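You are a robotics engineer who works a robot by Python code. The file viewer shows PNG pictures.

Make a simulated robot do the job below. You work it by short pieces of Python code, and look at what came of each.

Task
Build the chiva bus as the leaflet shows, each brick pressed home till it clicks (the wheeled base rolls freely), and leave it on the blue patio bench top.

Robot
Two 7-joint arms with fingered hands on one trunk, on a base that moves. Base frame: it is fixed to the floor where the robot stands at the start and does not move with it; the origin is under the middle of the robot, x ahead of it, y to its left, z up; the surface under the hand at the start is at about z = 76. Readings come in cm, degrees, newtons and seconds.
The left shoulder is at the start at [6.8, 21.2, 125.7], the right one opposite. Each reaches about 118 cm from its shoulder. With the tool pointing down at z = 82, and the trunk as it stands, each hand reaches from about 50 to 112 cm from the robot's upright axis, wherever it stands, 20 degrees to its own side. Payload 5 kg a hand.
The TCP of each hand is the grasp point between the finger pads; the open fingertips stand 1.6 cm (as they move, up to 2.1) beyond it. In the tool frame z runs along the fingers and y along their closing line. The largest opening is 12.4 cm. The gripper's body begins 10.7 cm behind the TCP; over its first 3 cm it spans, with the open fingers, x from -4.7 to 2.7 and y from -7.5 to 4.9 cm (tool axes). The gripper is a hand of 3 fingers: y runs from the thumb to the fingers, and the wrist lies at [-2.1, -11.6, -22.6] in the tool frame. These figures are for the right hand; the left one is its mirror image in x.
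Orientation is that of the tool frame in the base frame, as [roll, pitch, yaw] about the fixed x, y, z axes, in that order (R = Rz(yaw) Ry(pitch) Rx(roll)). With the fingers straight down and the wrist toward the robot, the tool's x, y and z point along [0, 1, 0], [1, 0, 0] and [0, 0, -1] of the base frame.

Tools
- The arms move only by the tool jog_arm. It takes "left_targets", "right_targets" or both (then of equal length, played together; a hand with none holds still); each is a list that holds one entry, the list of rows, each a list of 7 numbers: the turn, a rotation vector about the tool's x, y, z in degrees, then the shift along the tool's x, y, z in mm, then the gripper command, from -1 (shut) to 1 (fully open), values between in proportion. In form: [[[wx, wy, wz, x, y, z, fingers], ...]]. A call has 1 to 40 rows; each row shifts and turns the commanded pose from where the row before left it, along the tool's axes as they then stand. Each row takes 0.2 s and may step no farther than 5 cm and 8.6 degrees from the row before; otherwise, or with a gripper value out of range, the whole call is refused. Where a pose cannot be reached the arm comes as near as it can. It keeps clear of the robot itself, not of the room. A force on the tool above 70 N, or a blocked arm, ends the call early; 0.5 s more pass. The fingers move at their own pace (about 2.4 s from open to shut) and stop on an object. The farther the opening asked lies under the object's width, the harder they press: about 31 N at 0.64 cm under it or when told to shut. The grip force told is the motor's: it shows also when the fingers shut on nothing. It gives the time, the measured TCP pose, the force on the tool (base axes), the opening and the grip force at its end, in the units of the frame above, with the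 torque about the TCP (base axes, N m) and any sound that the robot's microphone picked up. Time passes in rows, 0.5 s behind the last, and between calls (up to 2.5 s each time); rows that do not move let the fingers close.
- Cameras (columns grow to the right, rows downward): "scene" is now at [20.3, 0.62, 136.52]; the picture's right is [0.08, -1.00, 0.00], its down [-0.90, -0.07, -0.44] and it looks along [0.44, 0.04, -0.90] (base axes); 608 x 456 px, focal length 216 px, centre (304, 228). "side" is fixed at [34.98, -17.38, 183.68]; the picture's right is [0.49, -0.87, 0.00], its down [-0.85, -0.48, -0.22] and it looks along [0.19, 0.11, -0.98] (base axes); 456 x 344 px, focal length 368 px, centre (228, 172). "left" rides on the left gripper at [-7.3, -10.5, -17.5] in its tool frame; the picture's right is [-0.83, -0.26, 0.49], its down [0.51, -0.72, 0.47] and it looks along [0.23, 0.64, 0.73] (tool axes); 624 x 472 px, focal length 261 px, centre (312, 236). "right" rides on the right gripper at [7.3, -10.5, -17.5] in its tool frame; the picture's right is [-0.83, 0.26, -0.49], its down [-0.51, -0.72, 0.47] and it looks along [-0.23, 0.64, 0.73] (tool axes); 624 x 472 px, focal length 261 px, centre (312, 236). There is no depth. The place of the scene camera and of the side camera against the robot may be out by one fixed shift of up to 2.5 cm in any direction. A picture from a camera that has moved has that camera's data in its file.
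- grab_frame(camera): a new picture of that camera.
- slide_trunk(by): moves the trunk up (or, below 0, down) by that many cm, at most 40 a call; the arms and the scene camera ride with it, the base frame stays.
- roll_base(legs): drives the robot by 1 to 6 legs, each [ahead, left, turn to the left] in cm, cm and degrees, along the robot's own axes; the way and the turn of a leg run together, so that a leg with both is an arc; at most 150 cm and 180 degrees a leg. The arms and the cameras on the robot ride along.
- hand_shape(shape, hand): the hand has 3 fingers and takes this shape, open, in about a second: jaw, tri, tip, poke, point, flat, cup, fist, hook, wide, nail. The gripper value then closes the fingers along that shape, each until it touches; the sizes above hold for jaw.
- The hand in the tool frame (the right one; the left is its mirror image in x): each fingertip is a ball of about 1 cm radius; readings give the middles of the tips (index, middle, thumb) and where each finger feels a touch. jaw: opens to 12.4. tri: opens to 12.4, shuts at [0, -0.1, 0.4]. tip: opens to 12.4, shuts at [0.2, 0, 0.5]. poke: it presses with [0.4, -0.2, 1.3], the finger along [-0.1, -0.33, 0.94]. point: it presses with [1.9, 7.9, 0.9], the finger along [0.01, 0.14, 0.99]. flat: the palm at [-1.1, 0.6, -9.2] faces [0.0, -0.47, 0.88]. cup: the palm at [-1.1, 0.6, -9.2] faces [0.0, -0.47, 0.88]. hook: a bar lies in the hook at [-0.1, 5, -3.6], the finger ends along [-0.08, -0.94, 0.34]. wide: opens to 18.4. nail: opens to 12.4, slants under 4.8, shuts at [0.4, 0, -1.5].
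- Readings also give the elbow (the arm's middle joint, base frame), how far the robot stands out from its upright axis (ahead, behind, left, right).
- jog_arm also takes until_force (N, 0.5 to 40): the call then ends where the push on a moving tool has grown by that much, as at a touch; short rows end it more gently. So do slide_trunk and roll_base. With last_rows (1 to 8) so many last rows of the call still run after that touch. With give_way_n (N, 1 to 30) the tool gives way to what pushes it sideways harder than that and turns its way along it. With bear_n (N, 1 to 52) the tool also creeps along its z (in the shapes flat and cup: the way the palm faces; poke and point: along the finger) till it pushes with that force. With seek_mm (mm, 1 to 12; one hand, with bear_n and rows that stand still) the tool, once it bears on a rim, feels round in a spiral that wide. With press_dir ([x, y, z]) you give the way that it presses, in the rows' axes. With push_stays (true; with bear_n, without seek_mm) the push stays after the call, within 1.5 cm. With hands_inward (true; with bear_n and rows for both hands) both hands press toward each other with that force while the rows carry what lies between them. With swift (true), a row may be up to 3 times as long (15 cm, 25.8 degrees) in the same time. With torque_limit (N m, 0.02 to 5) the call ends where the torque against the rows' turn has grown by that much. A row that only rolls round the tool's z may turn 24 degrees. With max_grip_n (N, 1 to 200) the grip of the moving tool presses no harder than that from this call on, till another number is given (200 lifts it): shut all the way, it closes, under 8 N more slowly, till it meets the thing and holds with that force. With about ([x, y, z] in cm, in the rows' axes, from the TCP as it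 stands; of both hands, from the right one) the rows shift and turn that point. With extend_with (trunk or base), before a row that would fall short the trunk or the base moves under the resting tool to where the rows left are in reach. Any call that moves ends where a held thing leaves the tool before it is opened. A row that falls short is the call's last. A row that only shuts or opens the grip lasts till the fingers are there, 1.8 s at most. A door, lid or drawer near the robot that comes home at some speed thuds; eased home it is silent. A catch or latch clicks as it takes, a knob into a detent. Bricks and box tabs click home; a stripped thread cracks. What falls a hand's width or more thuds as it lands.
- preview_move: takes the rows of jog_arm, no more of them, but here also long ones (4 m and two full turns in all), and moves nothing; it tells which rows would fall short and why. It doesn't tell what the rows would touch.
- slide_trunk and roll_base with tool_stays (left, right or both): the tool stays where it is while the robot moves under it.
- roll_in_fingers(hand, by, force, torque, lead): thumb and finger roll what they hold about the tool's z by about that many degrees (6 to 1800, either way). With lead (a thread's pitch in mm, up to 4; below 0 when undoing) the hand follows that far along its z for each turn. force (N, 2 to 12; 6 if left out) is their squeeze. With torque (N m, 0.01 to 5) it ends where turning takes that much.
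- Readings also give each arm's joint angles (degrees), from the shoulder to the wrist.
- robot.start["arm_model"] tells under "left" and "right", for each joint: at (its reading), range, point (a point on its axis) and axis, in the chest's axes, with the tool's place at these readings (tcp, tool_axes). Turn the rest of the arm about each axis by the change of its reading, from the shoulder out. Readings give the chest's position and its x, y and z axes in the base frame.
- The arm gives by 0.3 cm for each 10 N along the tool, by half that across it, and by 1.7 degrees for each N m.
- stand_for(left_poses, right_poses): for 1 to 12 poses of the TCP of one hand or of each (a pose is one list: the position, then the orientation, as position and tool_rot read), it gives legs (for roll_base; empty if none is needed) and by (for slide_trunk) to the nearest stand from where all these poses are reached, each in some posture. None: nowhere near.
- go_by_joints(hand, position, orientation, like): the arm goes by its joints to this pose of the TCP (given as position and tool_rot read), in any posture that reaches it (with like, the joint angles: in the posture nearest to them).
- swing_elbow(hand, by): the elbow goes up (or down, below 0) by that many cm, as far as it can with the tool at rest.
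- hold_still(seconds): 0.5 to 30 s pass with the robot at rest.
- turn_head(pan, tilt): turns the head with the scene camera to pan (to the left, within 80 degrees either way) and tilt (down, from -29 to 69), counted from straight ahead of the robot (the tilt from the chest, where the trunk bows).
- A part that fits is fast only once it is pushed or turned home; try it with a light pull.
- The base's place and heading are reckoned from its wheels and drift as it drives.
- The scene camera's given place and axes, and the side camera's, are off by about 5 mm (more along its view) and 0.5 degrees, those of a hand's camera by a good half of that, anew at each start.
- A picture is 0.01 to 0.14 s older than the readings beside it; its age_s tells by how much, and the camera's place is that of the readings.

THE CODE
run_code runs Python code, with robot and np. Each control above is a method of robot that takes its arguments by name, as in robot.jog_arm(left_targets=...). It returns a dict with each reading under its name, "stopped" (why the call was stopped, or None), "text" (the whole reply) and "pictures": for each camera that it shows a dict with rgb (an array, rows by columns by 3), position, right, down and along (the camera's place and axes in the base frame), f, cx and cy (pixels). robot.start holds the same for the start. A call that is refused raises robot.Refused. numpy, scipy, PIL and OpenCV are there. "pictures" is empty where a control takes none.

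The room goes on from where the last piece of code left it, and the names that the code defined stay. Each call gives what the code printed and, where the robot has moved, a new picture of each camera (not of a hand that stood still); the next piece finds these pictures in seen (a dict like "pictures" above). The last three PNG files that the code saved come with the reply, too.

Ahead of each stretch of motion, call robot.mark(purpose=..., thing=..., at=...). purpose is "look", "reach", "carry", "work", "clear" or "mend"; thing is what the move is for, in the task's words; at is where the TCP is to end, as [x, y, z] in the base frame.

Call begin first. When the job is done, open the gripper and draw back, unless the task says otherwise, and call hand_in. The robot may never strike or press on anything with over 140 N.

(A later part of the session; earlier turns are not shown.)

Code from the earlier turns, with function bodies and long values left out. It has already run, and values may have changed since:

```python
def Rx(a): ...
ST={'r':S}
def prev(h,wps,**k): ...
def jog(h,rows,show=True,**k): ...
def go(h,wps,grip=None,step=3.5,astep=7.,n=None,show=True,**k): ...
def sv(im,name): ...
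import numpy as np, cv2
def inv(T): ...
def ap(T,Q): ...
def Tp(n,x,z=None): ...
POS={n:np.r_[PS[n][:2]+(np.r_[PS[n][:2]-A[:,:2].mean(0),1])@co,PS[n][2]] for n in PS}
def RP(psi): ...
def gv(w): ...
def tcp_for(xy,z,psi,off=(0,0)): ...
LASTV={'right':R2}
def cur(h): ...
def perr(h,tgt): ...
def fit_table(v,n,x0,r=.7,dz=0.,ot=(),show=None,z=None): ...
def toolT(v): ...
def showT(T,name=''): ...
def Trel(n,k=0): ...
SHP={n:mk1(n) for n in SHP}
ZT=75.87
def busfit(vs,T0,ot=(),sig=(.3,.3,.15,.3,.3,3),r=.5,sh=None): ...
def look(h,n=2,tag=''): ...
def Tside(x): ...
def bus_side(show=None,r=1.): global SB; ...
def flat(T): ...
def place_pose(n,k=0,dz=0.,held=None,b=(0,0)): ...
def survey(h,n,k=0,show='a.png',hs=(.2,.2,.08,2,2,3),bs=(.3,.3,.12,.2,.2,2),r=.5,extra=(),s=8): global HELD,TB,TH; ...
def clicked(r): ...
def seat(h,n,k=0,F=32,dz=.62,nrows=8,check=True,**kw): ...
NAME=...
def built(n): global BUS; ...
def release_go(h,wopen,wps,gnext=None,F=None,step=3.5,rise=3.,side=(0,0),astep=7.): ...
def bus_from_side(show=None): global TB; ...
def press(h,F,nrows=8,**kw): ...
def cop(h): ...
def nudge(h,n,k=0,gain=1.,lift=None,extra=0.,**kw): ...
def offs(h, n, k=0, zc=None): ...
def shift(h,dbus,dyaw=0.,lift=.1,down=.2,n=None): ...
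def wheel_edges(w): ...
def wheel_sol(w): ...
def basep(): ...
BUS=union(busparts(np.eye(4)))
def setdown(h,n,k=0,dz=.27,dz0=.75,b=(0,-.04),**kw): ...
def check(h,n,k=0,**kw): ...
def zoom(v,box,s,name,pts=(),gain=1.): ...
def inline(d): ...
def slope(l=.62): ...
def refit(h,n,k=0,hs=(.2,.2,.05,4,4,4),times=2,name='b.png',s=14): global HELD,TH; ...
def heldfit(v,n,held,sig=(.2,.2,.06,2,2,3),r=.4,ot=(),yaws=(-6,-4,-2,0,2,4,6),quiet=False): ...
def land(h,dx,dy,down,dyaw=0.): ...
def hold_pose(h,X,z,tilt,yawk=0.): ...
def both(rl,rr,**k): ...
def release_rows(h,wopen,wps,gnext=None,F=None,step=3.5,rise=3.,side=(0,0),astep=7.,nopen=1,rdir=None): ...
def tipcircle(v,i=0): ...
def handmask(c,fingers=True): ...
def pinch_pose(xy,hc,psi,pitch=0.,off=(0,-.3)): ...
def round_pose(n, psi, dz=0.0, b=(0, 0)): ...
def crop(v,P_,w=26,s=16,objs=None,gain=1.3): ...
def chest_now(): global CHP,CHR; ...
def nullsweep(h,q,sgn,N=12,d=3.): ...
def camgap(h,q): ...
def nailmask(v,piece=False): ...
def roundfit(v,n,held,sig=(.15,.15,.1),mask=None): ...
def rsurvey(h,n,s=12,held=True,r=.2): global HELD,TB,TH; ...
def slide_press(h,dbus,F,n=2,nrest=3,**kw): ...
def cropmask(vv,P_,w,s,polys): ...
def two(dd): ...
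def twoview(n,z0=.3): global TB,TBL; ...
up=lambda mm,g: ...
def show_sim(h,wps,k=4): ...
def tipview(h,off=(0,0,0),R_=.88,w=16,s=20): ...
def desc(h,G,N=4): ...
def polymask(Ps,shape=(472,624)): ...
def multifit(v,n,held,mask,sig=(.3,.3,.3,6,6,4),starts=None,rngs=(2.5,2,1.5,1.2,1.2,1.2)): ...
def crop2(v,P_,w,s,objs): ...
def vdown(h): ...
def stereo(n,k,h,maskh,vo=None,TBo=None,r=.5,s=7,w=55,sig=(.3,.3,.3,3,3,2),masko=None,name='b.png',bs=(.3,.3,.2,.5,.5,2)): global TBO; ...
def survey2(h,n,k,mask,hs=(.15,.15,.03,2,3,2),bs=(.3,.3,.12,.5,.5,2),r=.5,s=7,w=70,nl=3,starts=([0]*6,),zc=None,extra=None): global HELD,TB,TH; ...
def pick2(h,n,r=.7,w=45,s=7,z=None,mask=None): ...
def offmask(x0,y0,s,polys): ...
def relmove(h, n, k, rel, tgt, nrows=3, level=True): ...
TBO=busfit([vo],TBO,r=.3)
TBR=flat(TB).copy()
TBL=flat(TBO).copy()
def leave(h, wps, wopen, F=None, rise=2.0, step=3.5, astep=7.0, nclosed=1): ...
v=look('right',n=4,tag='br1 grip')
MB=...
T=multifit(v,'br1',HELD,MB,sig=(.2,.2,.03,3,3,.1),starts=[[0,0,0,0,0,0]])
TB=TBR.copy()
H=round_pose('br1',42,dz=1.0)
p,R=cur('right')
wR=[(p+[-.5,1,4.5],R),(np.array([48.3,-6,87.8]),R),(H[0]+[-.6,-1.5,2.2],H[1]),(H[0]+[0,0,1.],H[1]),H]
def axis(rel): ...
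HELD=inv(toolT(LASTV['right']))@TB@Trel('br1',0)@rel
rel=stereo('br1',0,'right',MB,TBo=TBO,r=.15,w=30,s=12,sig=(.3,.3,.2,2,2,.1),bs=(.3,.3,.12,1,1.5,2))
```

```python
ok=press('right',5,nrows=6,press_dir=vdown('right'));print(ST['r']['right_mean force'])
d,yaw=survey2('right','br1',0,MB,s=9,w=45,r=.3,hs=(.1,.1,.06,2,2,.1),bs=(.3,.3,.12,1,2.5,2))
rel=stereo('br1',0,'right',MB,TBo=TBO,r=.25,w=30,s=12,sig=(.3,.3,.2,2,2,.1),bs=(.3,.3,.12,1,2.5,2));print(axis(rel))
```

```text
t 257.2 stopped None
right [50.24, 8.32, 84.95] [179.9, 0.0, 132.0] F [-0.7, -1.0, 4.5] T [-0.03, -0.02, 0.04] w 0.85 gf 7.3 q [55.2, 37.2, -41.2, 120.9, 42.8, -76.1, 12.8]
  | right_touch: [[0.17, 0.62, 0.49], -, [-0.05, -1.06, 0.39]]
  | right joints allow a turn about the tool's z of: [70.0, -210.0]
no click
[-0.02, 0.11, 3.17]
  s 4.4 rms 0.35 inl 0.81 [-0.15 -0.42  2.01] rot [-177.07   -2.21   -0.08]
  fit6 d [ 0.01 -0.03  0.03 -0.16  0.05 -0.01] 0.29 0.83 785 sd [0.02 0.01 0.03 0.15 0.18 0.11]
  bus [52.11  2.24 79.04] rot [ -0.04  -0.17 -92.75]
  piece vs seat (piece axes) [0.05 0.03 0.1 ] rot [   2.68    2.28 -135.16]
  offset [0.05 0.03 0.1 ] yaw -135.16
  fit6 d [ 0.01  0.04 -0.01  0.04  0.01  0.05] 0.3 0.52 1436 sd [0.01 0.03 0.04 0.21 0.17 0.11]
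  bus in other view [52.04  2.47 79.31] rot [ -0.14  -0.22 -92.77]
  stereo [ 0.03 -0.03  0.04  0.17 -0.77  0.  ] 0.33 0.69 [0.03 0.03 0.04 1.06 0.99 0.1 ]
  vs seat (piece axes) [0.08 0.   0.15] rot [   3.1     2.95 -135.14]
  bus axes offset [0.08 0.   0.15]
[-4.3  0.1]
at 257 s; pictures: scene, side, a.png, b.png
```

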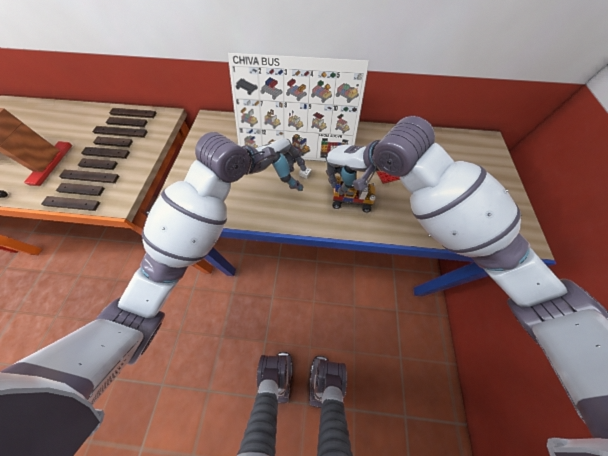

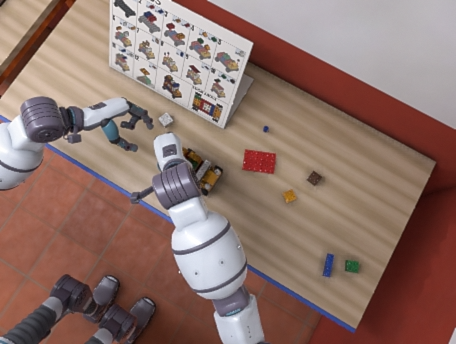

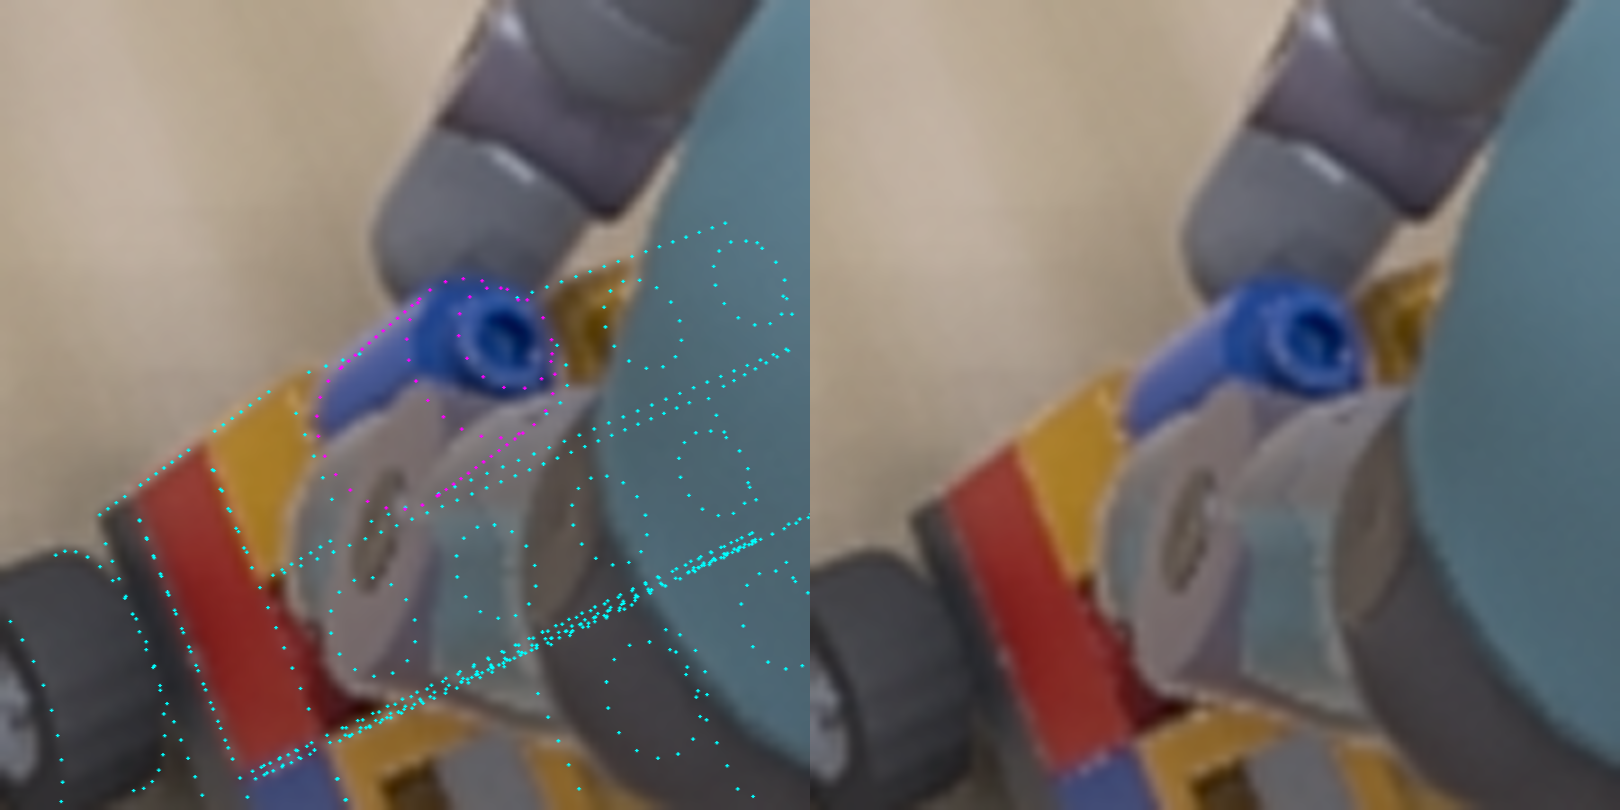

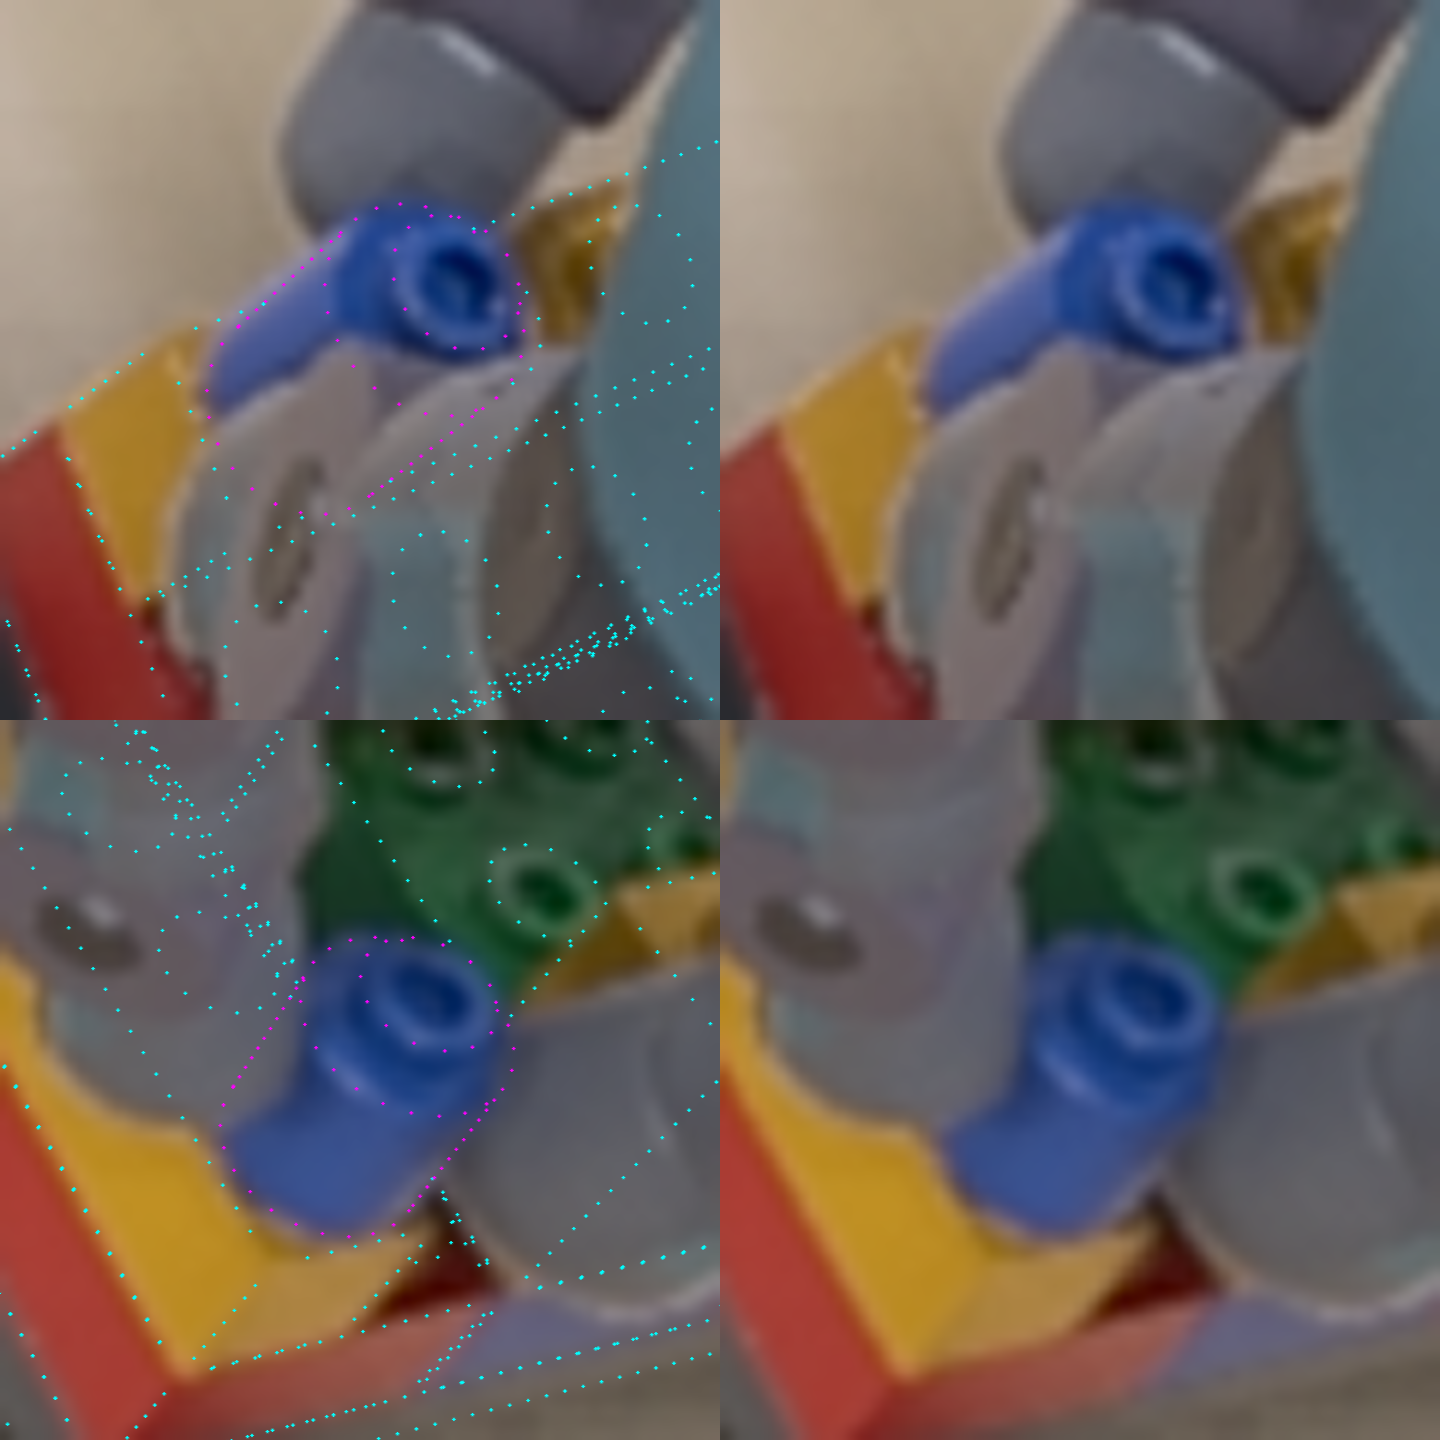

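```python
vr=look('right',n=3);vl=look('left',n=3)
from PIL import Image
Image.fromarray(np.clip(vr['rgb'],0,255).astype(np.uint8)).resize((1248,944),Image.LANCZOS).save('a.png')
Image.fromarray(np.clip(vl['rgb'],0,255).astype(np.uint8)).resize((1248,944),Image.LANCZOS).save('b.png')
c=robot.grab_frame(camera='side')['pictures']['side']
Image.fromarray(c['rgb']).resize((1368,1032),Image.LANCZOS).save('c.png')
print(ST['r']['text'])
```

```text
time: 257.2
left_position: [52.14, 19.54, 86.07]
left_tool_rot: [-179.4, 35.1, 87.8]
left_force: [-0.3, 0.7, 0.4]
left_mean force: [-0.22, 0.05, 0.12]
left_torque: [-0.01, 0.0, -0.02]
left_gripper_width: 5.19
left_grip_force: 0.0
left_shape: tip
left_fingertips: [[-0.05, 3.63, 0.52], [1.28, -0.52, -5.65], [-0.04, -3.79, 0.38]]
left_joint angles: [37.1, 24.9, -19.0, 121.0, 37.6, -71.9, 43.2]
left_elbow: [7.04, 54.55, 83.46]
right_position: [50.24, 8.32, 84.95]
right_tool_rot: [179.9, 0.0, 132.0]
right_force: [-0.7, -1.0, 4.5]
right_mean force: [-0.02, 0.11, 3.17]
right_torque: [-0.03, -0.02, 0.04]
right_gripper_width: 0.85
right_grip_force: 7.3
right_shape: tip
right_fingertips: [[0.28, 1.17, 0.58], [-1.29, -0.18, -7.12], [0.03, -1.75, 0.23]]
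right_touch: [[0.17, 0.62, 0.49], -, [-0.05, -1.06, 0.39]]
right_joint angles: [55.2, 37.2, -41.2, 120.9, 42.8, -76.1, 12.8]
right_elbow: [17.11, -33.53, 92.99]
right joints allow a turn about the tool's z of: [70.0, -210.0]
trunk travel left (down, up): [-45.1, 11.2]
robot x, y, heading: [-11.83, 14.49, 0.2]
stands out: [70.4, 26.0, 48.8, 57.5]
chest position: [-7.02, 14.39, 126.77]
chest axes: [[0.9027, 0.0009, -0.4304], [-0.001, 1.0, 0.0], [0.4304, 0.0004, 0.9027]]
head pan, tilt: [4.7, 63.9]
at 257 s; pictures: a.png, b.png, c.png
```

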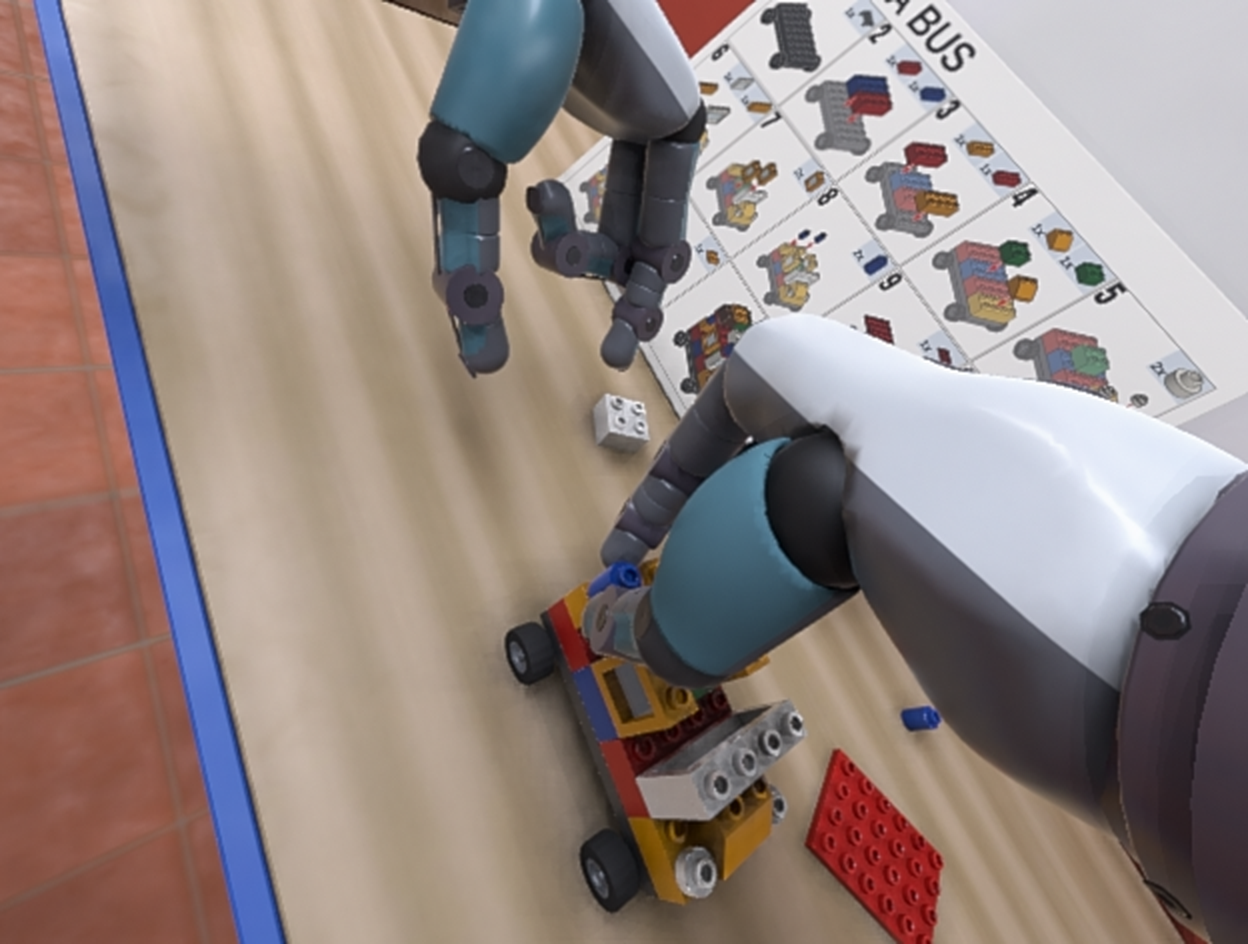

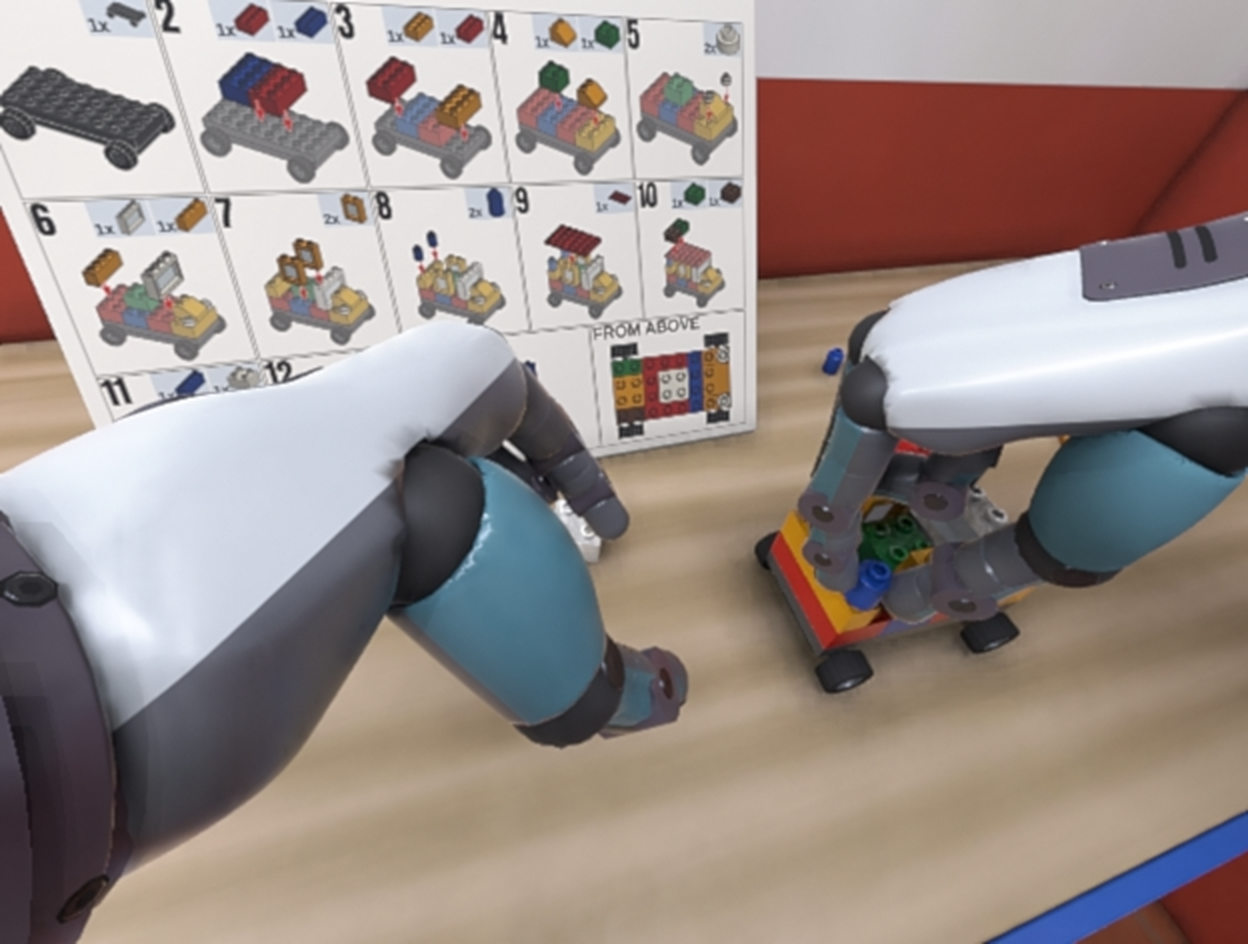

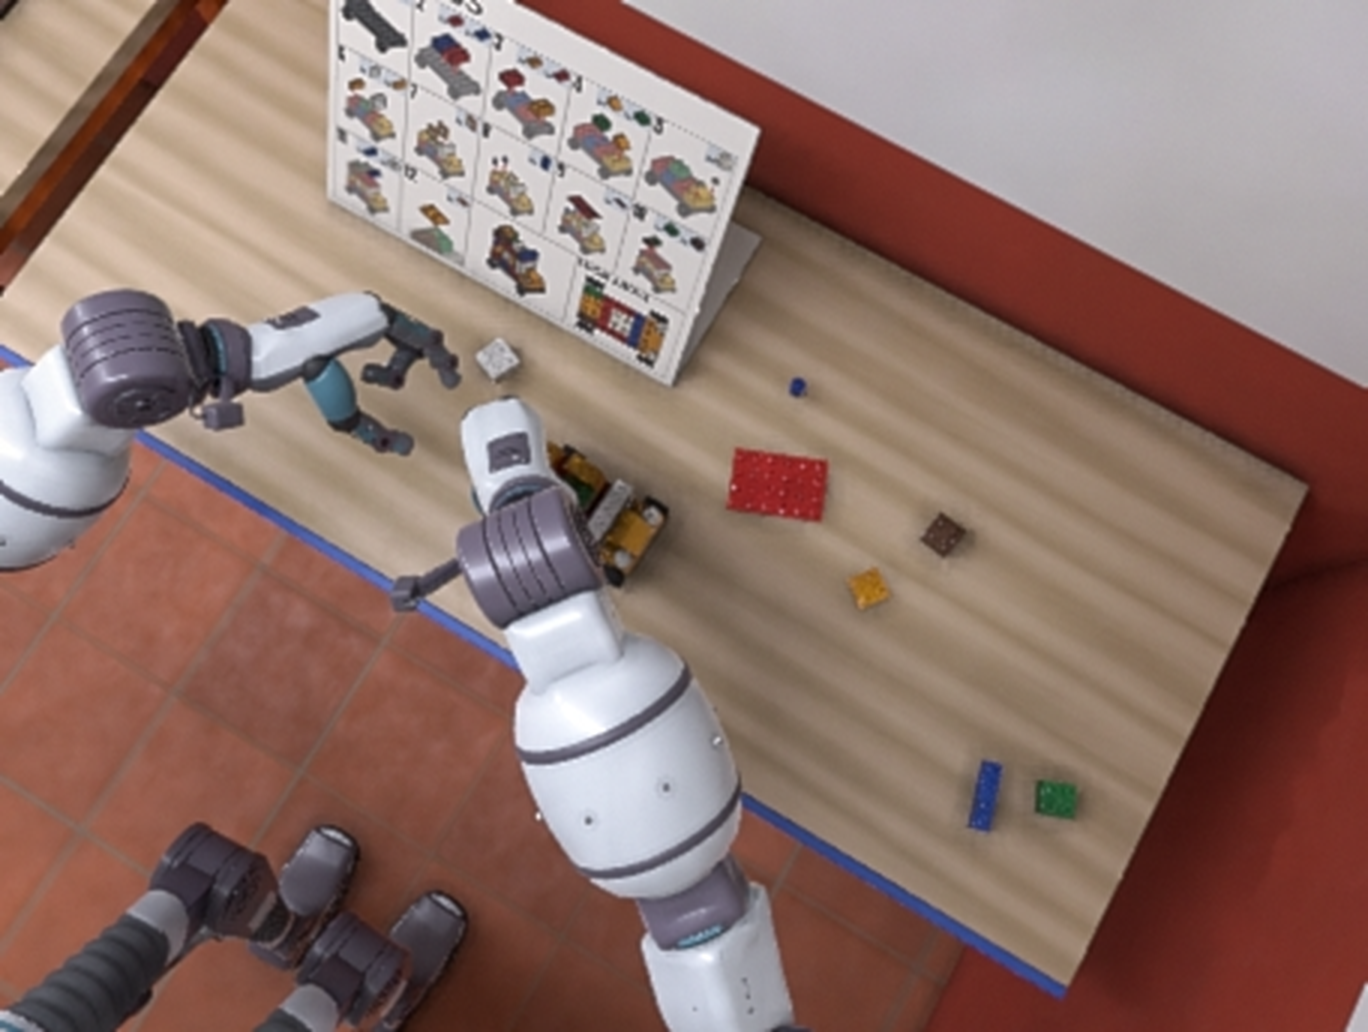

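```python
robot.mark(purpose='work',thing=NAME['br1'],at=[50.24,8.32,84.8])
ok=press('right',7.5,6,press_dir=vdown('right'))
```

```text
t 258.6 stopped None
right [50.24, 8.21, 84.88] [179.8, 0.1, 131.9] F [0.3, 0.1, 6.3] T [0.01, 0.01, -0.02] w 0.76 gf 8.1 q [55.1, 37.2, -41.2, 120.8, 42.7, -75.8, 12.7]
  | right_touch: [[0.19, 0.56, 0.65], -, [0.02, -0.95, 0.38]]
  | right joints allow a turn about the tool's z of: [70.0, -210.0]
  | heard: click
CLICK
at 259 s; pictures: scene, side
```

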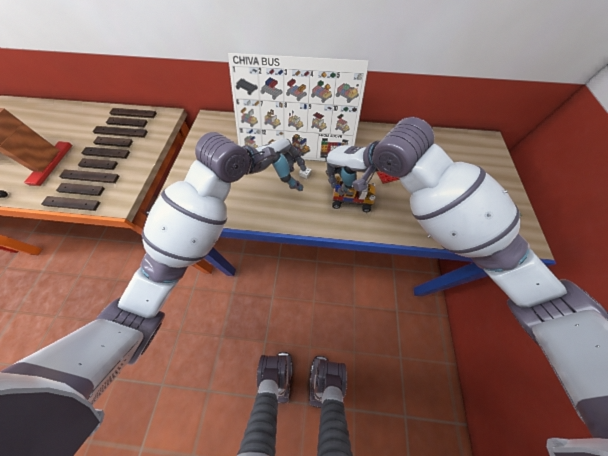

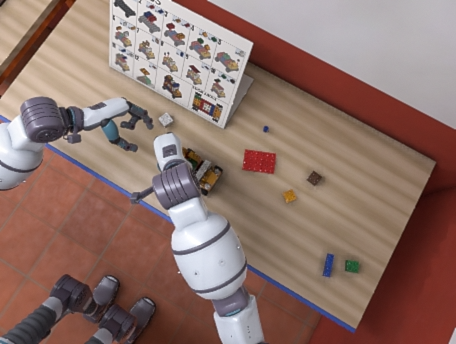

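```python
built('br1')
h='right'
H=tcp_for(POS['br2'][:2],80.6,42,off=(-0.05,-0.42))
print(H[0]);R=RP(42)
wps=[(np.array([58,-1.5,89.]),R),(np.array([69,-7.5,85.5]),R),H]
p,_=cur(h)
show_sim(h,[(p+[0,0,3.5],R)]+wps,k=5)
rows=release_rows(h,2.4,wps,gnext=gv(3.2),rise=3.5,F=5)
print(len(rows));print(np.round(rows,1))
r=robot.preview_move(right_targets=[rows]);print(r['text'])
```

```text
[73.9  -8.68 80.6 ]
[ 56.  37. -41. 122.  44. -77.  13.] 0.0 elb [ 17.5 -33.8  93.2] wr [ 43.1  -1.1 108.8] 10.7
[ 60.  42. -36. 114.  54. -75.   4.] 0.0 elb [ 18.3 -37.   96.8] wr [ 49.2  -8.8 111.4] 10.7
[ 64.  40. -35.  97.  60. -71.  -9.] 0.0 elb [ 21.2 -35.9  98.1] wr [ 58.8 -15.2 109. ] 10.5
[ 68.  34. -37.  78.  62. -65. -22.] 0.0 elb [ 24.9 -31.9  98. ] wr [ 66.7 -18.  103.2] 10.2
[ 68.  34. -37.  78.  62. -65. -22.] 0.0 elb [ 24.9 -31.9  98. ] wr [ 66.7 -18.  103.2] 10.2
14
[[  0.    0.    0.   -0.    0.   -2.5  -1. ]
 [  0.    0.    0.    0.    0.    0.   -0.6]
 [  0.    0.    0.   -0.    0.1 -19.5  -0.6]
 [  0.    0.   -0.  -17.1  -0.9 -16.3  -0.5]
 [  0.1   0.   -0.  -32.5  -1.9  -1.6  -0.5]
 [  0.1   0.   -0.  -32.5  -1.9  -1.6  -0.5]
 [  0.1   0.   -0.  -32.5  -1.9  -1.6  -0.5]
 [  0.    0.   -0.  -30.4   6.8   5.7  -0.5]
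 [  0.    0.    0.  -29.6  10.4   8.8  -0.5]
 [  0.    0.    0.  -29.6  10.4   8.8  -0.5]
 [  0.    0.    0.  -29.6  10.4   8.8  -0.5]
 [  0.    0.    0.  -22.3  12.4  18.6  -0.5]
 [  0.    0.    0.  -19.3  13.2  22.7  -0.5]
 [  0.    0.    0.   -8.7   5.9  10.2  -0.5]]
every row is in reach
right fingertips at the last pose, as now bent (base frame): [[74.5, -7.6, 79.8], [74.5, -9.6, 87.5], [72.5, -9.8, 80.0]]
at 259 s; pictures: scene, side
```

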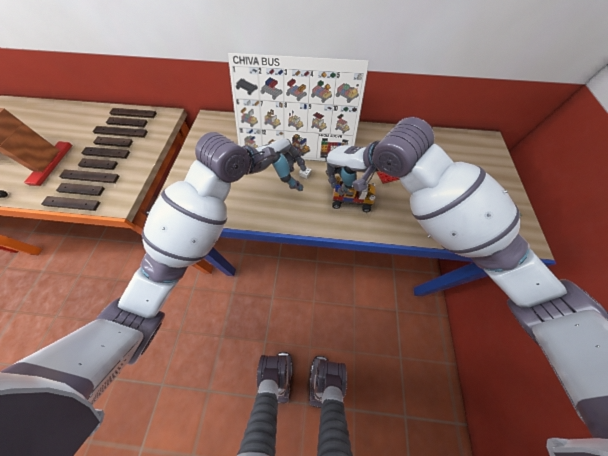

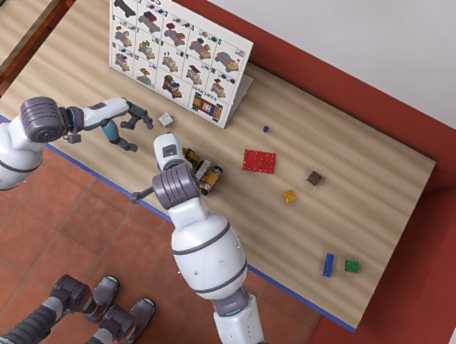

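```python
rows=release_rows(h,2.4,wps,gnext=gv(3.2),rise=4.6,F=5)
robot.mark(purpose='clear',thing=NAME['br1'],at=[float(a) for a in p+[0,0,4.6]])
jog(h,rows[:4],show=False) if False else None
robot.mark(purpose='reach',thing=NAME['br2'],at=[float(a) for a in H[0]])
r=jog(h,rows)
im=pick2(h,'br2');sv(im,'a.png')
vl=look('left',n=3);TBO=busfit([vl],TBO,sig=(.3,.3,.2,.5,.5,2));showT(TBO,'left bus')
sv(crop2(vl,ap(TBO,[-3,0,3]),w=70,s=5,objs=[(BUS,TBO)]),'b.png')
```

```text
t 262.7 stopped None
right [74.01, -8.5, 80.38] [-179.8, -0.1, 132.2] F [0.1, 0.9, 0.4] T [0.0, 0.04, -0.04] w 3.01 gf 0.0 q [68.4, 33.6, -36.2, 77.3, 61.3, -65.4, -22.6]
  | right joints allow a turn about the tool's z of: [130.0, -90.0]
  br2 [ 73.96  -9.06 -69.15] 0.24 0.78 63
  in tool [-0.39 -0.37  4.4 ] rot [-179.81   -0.02 -158.58]
  fit6 d [ 0.02 -0.07 -0.07 -0.05  0.07 -0.13] 0.3 0.77 1501 sd [0.01 0.03 0.03 0.14 0.11 0.08]
  left bus [51.96  2.54 79.23] rot [ -0.21  -0.27 -92.9 ]
at 263 s; pictures: scene, right, side, a.png, b.png
```

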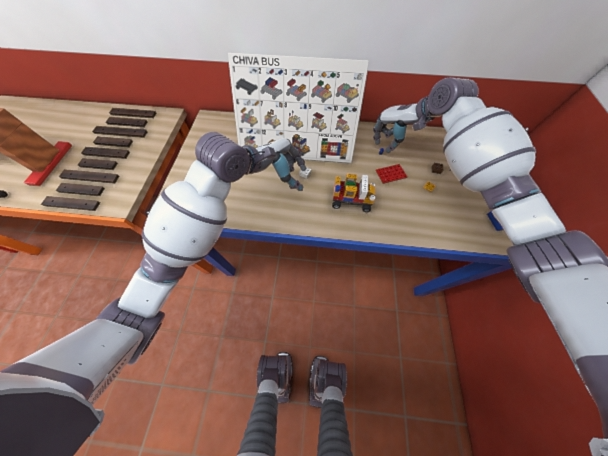

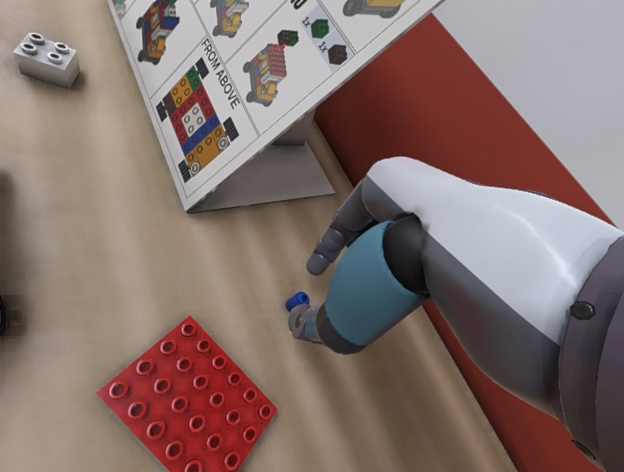

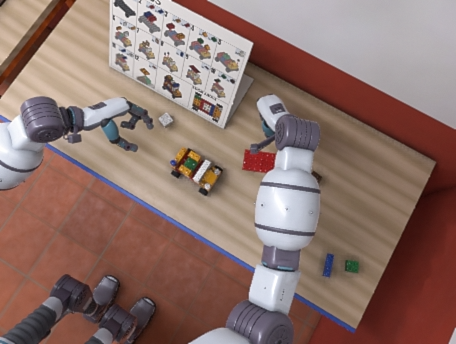

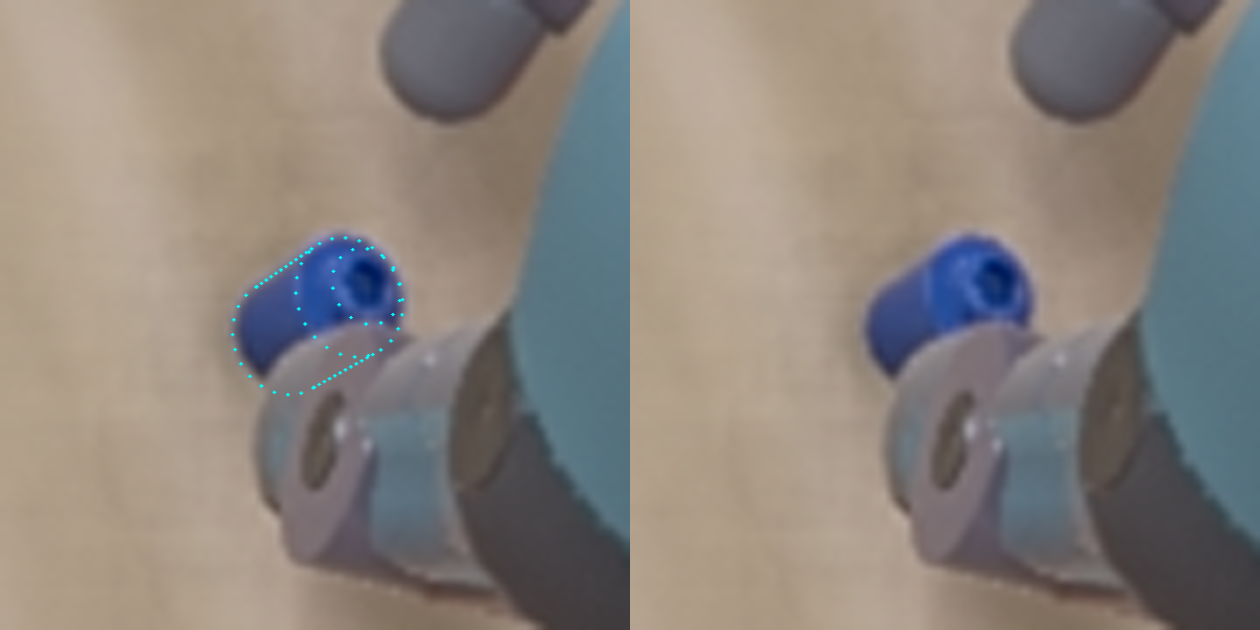

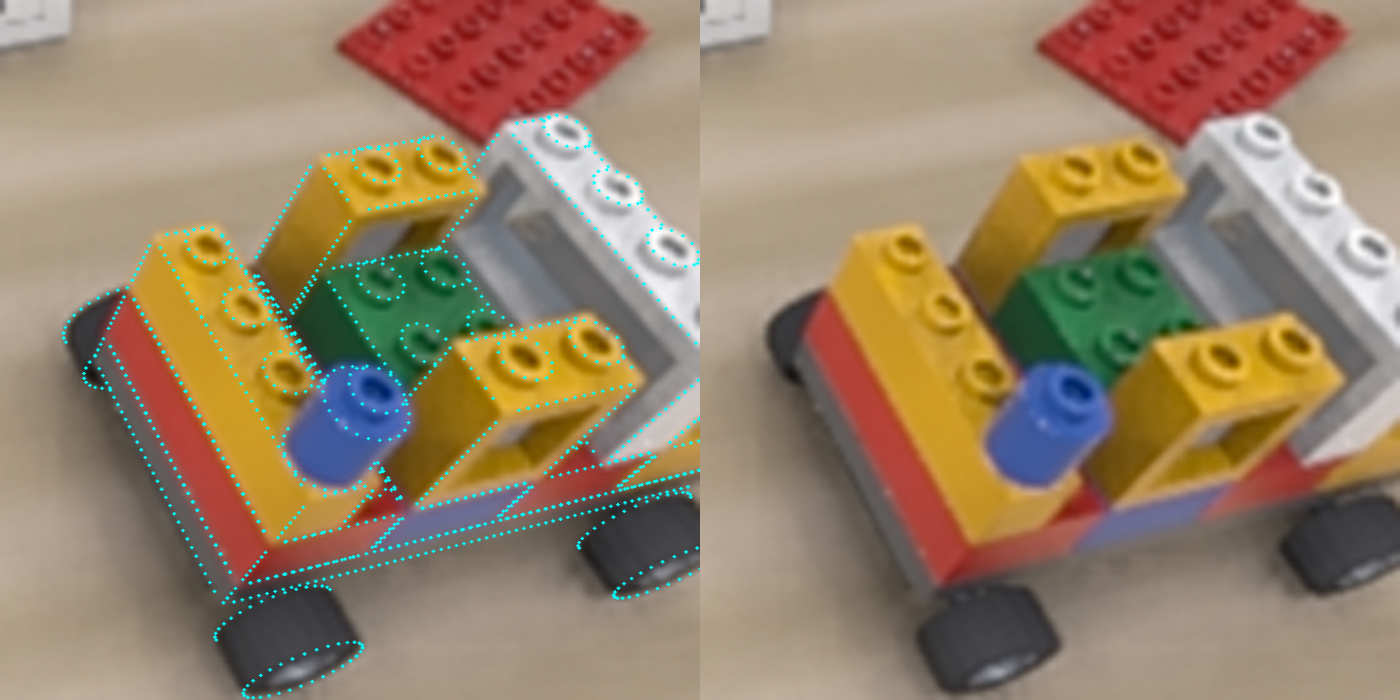

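```python
v=LASTV['right'];x=fit_table(v,'roof',POS['roof'],r=.7,z=ZT);POS['roof']=x
G=tcp_for(POS['br2'][:2],ZT+2.0,42,off=(0.03,-0.42))
robot.mark(purpose='reach',thing=NAME['br2'],at=[float(a) for a in G[0]])
rows=desc(h,G,3)+[[0,0,0,0,0,0,-1]]+[[0,0,0,0,0,0,-1]]
r=jog(h,rows,max_grip_n=8)
v=look(h,n=3);H0=inv(toolT(v))@Tp('br2',POS['br2'],ZT);showT(H0,'expected')
T=multifit(v,'br2',H0,MB,sig=(.25,.25,.03,1,1,1),starts=([0]*6,));HELD=inv(toolT(v))@T
sv(crop2(v,ap(T,[0,0,1]),45,7,[(SHP['br2'],T)]),'a.png')
```

```text
roof [ 64.25 -12.15 -68.32] 0.36 0.7 702
t 265.4 stopped None
right [74.21, -8.81, 77.87] [-179.8, 0.0, 132.2] F [-0.3, -1.1, 0.0] T [0.01, 0.0, 0.0] w 1.21 gf 8.4 q [67.7, 32.9, -36.3, 75.1, 61.2, -63.5, -24.4]
  | right_touch: [[0.24, 0.53, 0.52], -, [0.09, -0.93, 0.32]]
  | right joints allow a turn about the tool's z of: [190.0, -80.0]
  expected [-0.04 -0.29  2.  ] rot [-179.84   -0.11 -158.59]
  s 3.9 rms 0.31 inl 0.84 [ 0.07 -0.42  2.01] rot [-179.62    0.18 -158.59]
at 265 s; pictures: scene, right, side, a.png
```

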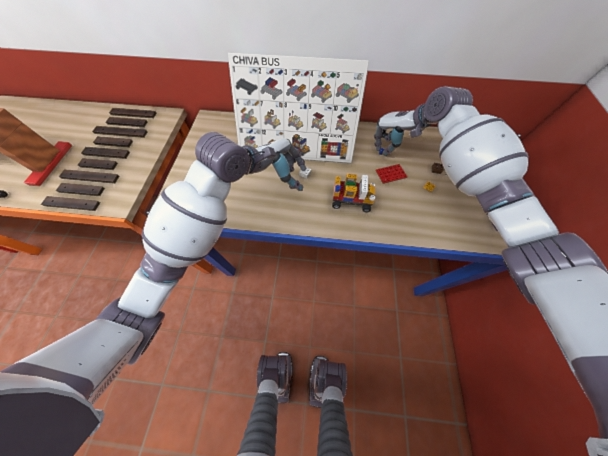

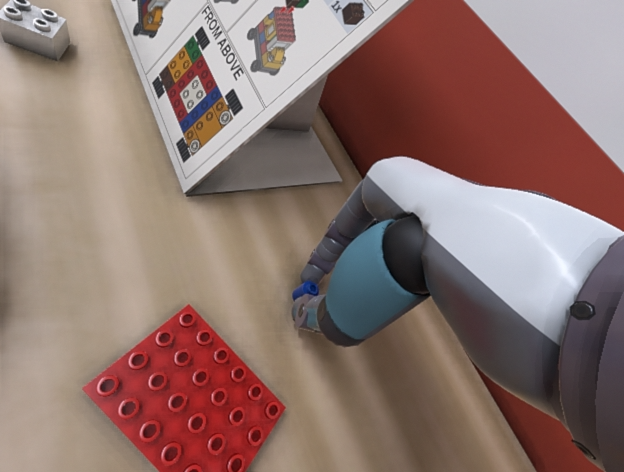

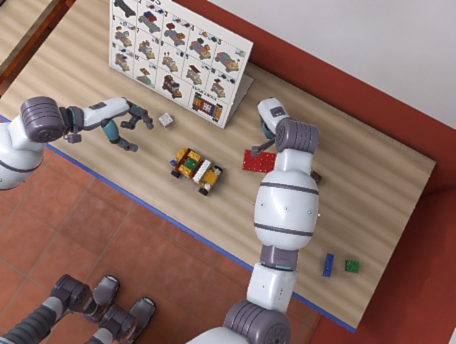

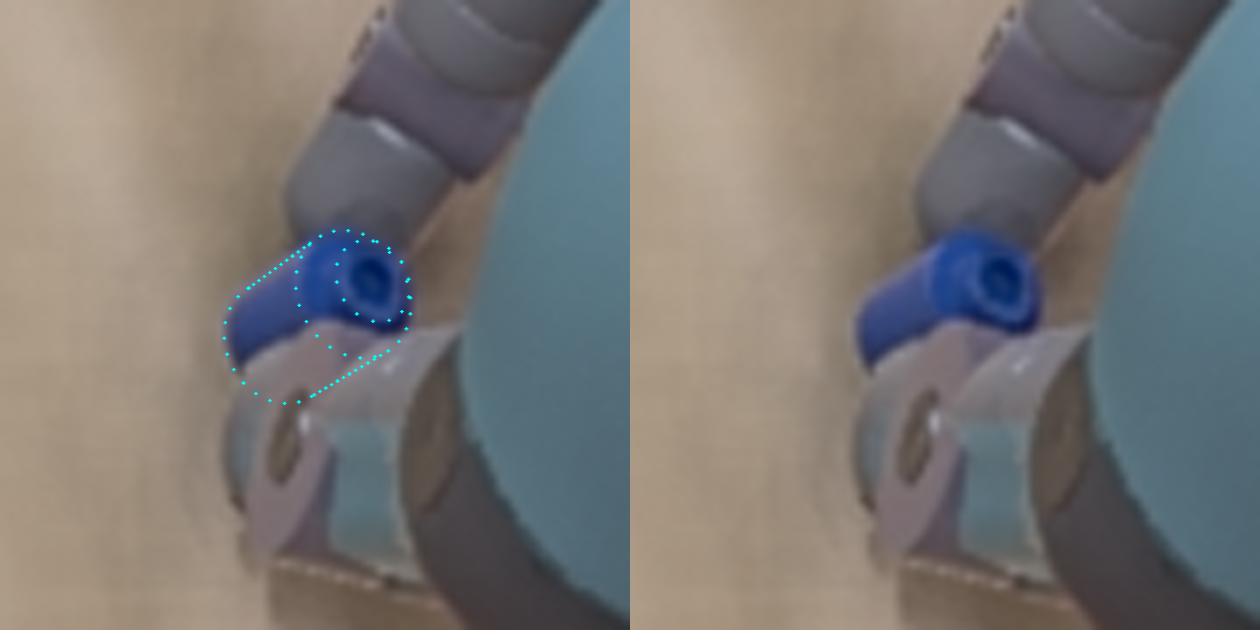

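```python
TB=flat(TB);TB[:2,3]+=[-.08,.07]
G=round_pose('br2',42,dz=1.0);print(G[0])
p,R=cur(h)
wps=[(p+[0,0,2.5],R),(np.array([66,-3,85.5]),G[1]),(G[0]+[1.6,-.6,2.4],G[1]),(G[0]+[0,0,1.4],G[1]),G]
robot.mark(purpose='carry',thing=NAME['br2'],at=[float(a) for a in G[0]])
r=go(h,wps,step=3.2)
o=survey2(h,'br2',0,MB,hs=(.15,.15,.05,2,2,.1))
rel=stereo('br2',0,h,MB,TBo=TBO,sig=(.3,.3,.3,3,3,.1))
```

```text
[55.08  8.02 85.88]
t 268.1 stopped None
right [55.12, 8.23, 85.99] [-179.9, -0.4, 131.3] F [-0.1, 0.7, 0.5] T [-0.02, -0.03, 0.02] w 1.14 gf 7.7 q [59.4, 34.5, -40.6, 114.2, 45.4, -76.4, 9.8]
  | right_touch: [[0.23, 0.51, 0.54], -, [0.16, -1.01, 0.3]]
  | right joints allow a turn about the tool's z of: [70.0, -200.0]
  s 4.8 rms 0.29 inl 0.81 [ 0.05 -0.45  2.01] rot [-179.37    0.96 -158.58]
  fit6 d [ 0.02 -0.02 -0.01 -0.25  0.11 -0.36] 0.33 0.76 1406 sd [0.01 0.01 0.02 0.11 0.1  0.07]
  bus [52.04  2.27 79.02] rot [ -0.1   -0.26 -93.11]
  piece vs seat (piece axes) [-0.29 -0.01  1.18] rot [ 0.59 -0.49 23.19]
  offset [-0.29 -0.01  1.18] yaw 23.19
  fit6 d [-0.01  0.08  0.06  0.02 -0.05  0.  ] 0.28 0.73 1474 sd [0.01 0.03 0.03 0.14 0.11 0.09]
  bus in other view [52.    2.52 79.29] rot [ -0.16  -0.25 -92.9 ]
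  stereo [-0.01  0.09 -0.13  0.59 -0.36 -0.  ] 0.31 0.71 [0.03 0.04 0.04 1.19 1.05 0.1 ]
  vs seat (piece axes) [-0.31  0.08  1.05] rot [ 0.99 -1.05 23.19]
  bus axes offset [-0.31  0.08  1.05]
at 268 s; pictures: scene, right, side, a.png, b.png
```

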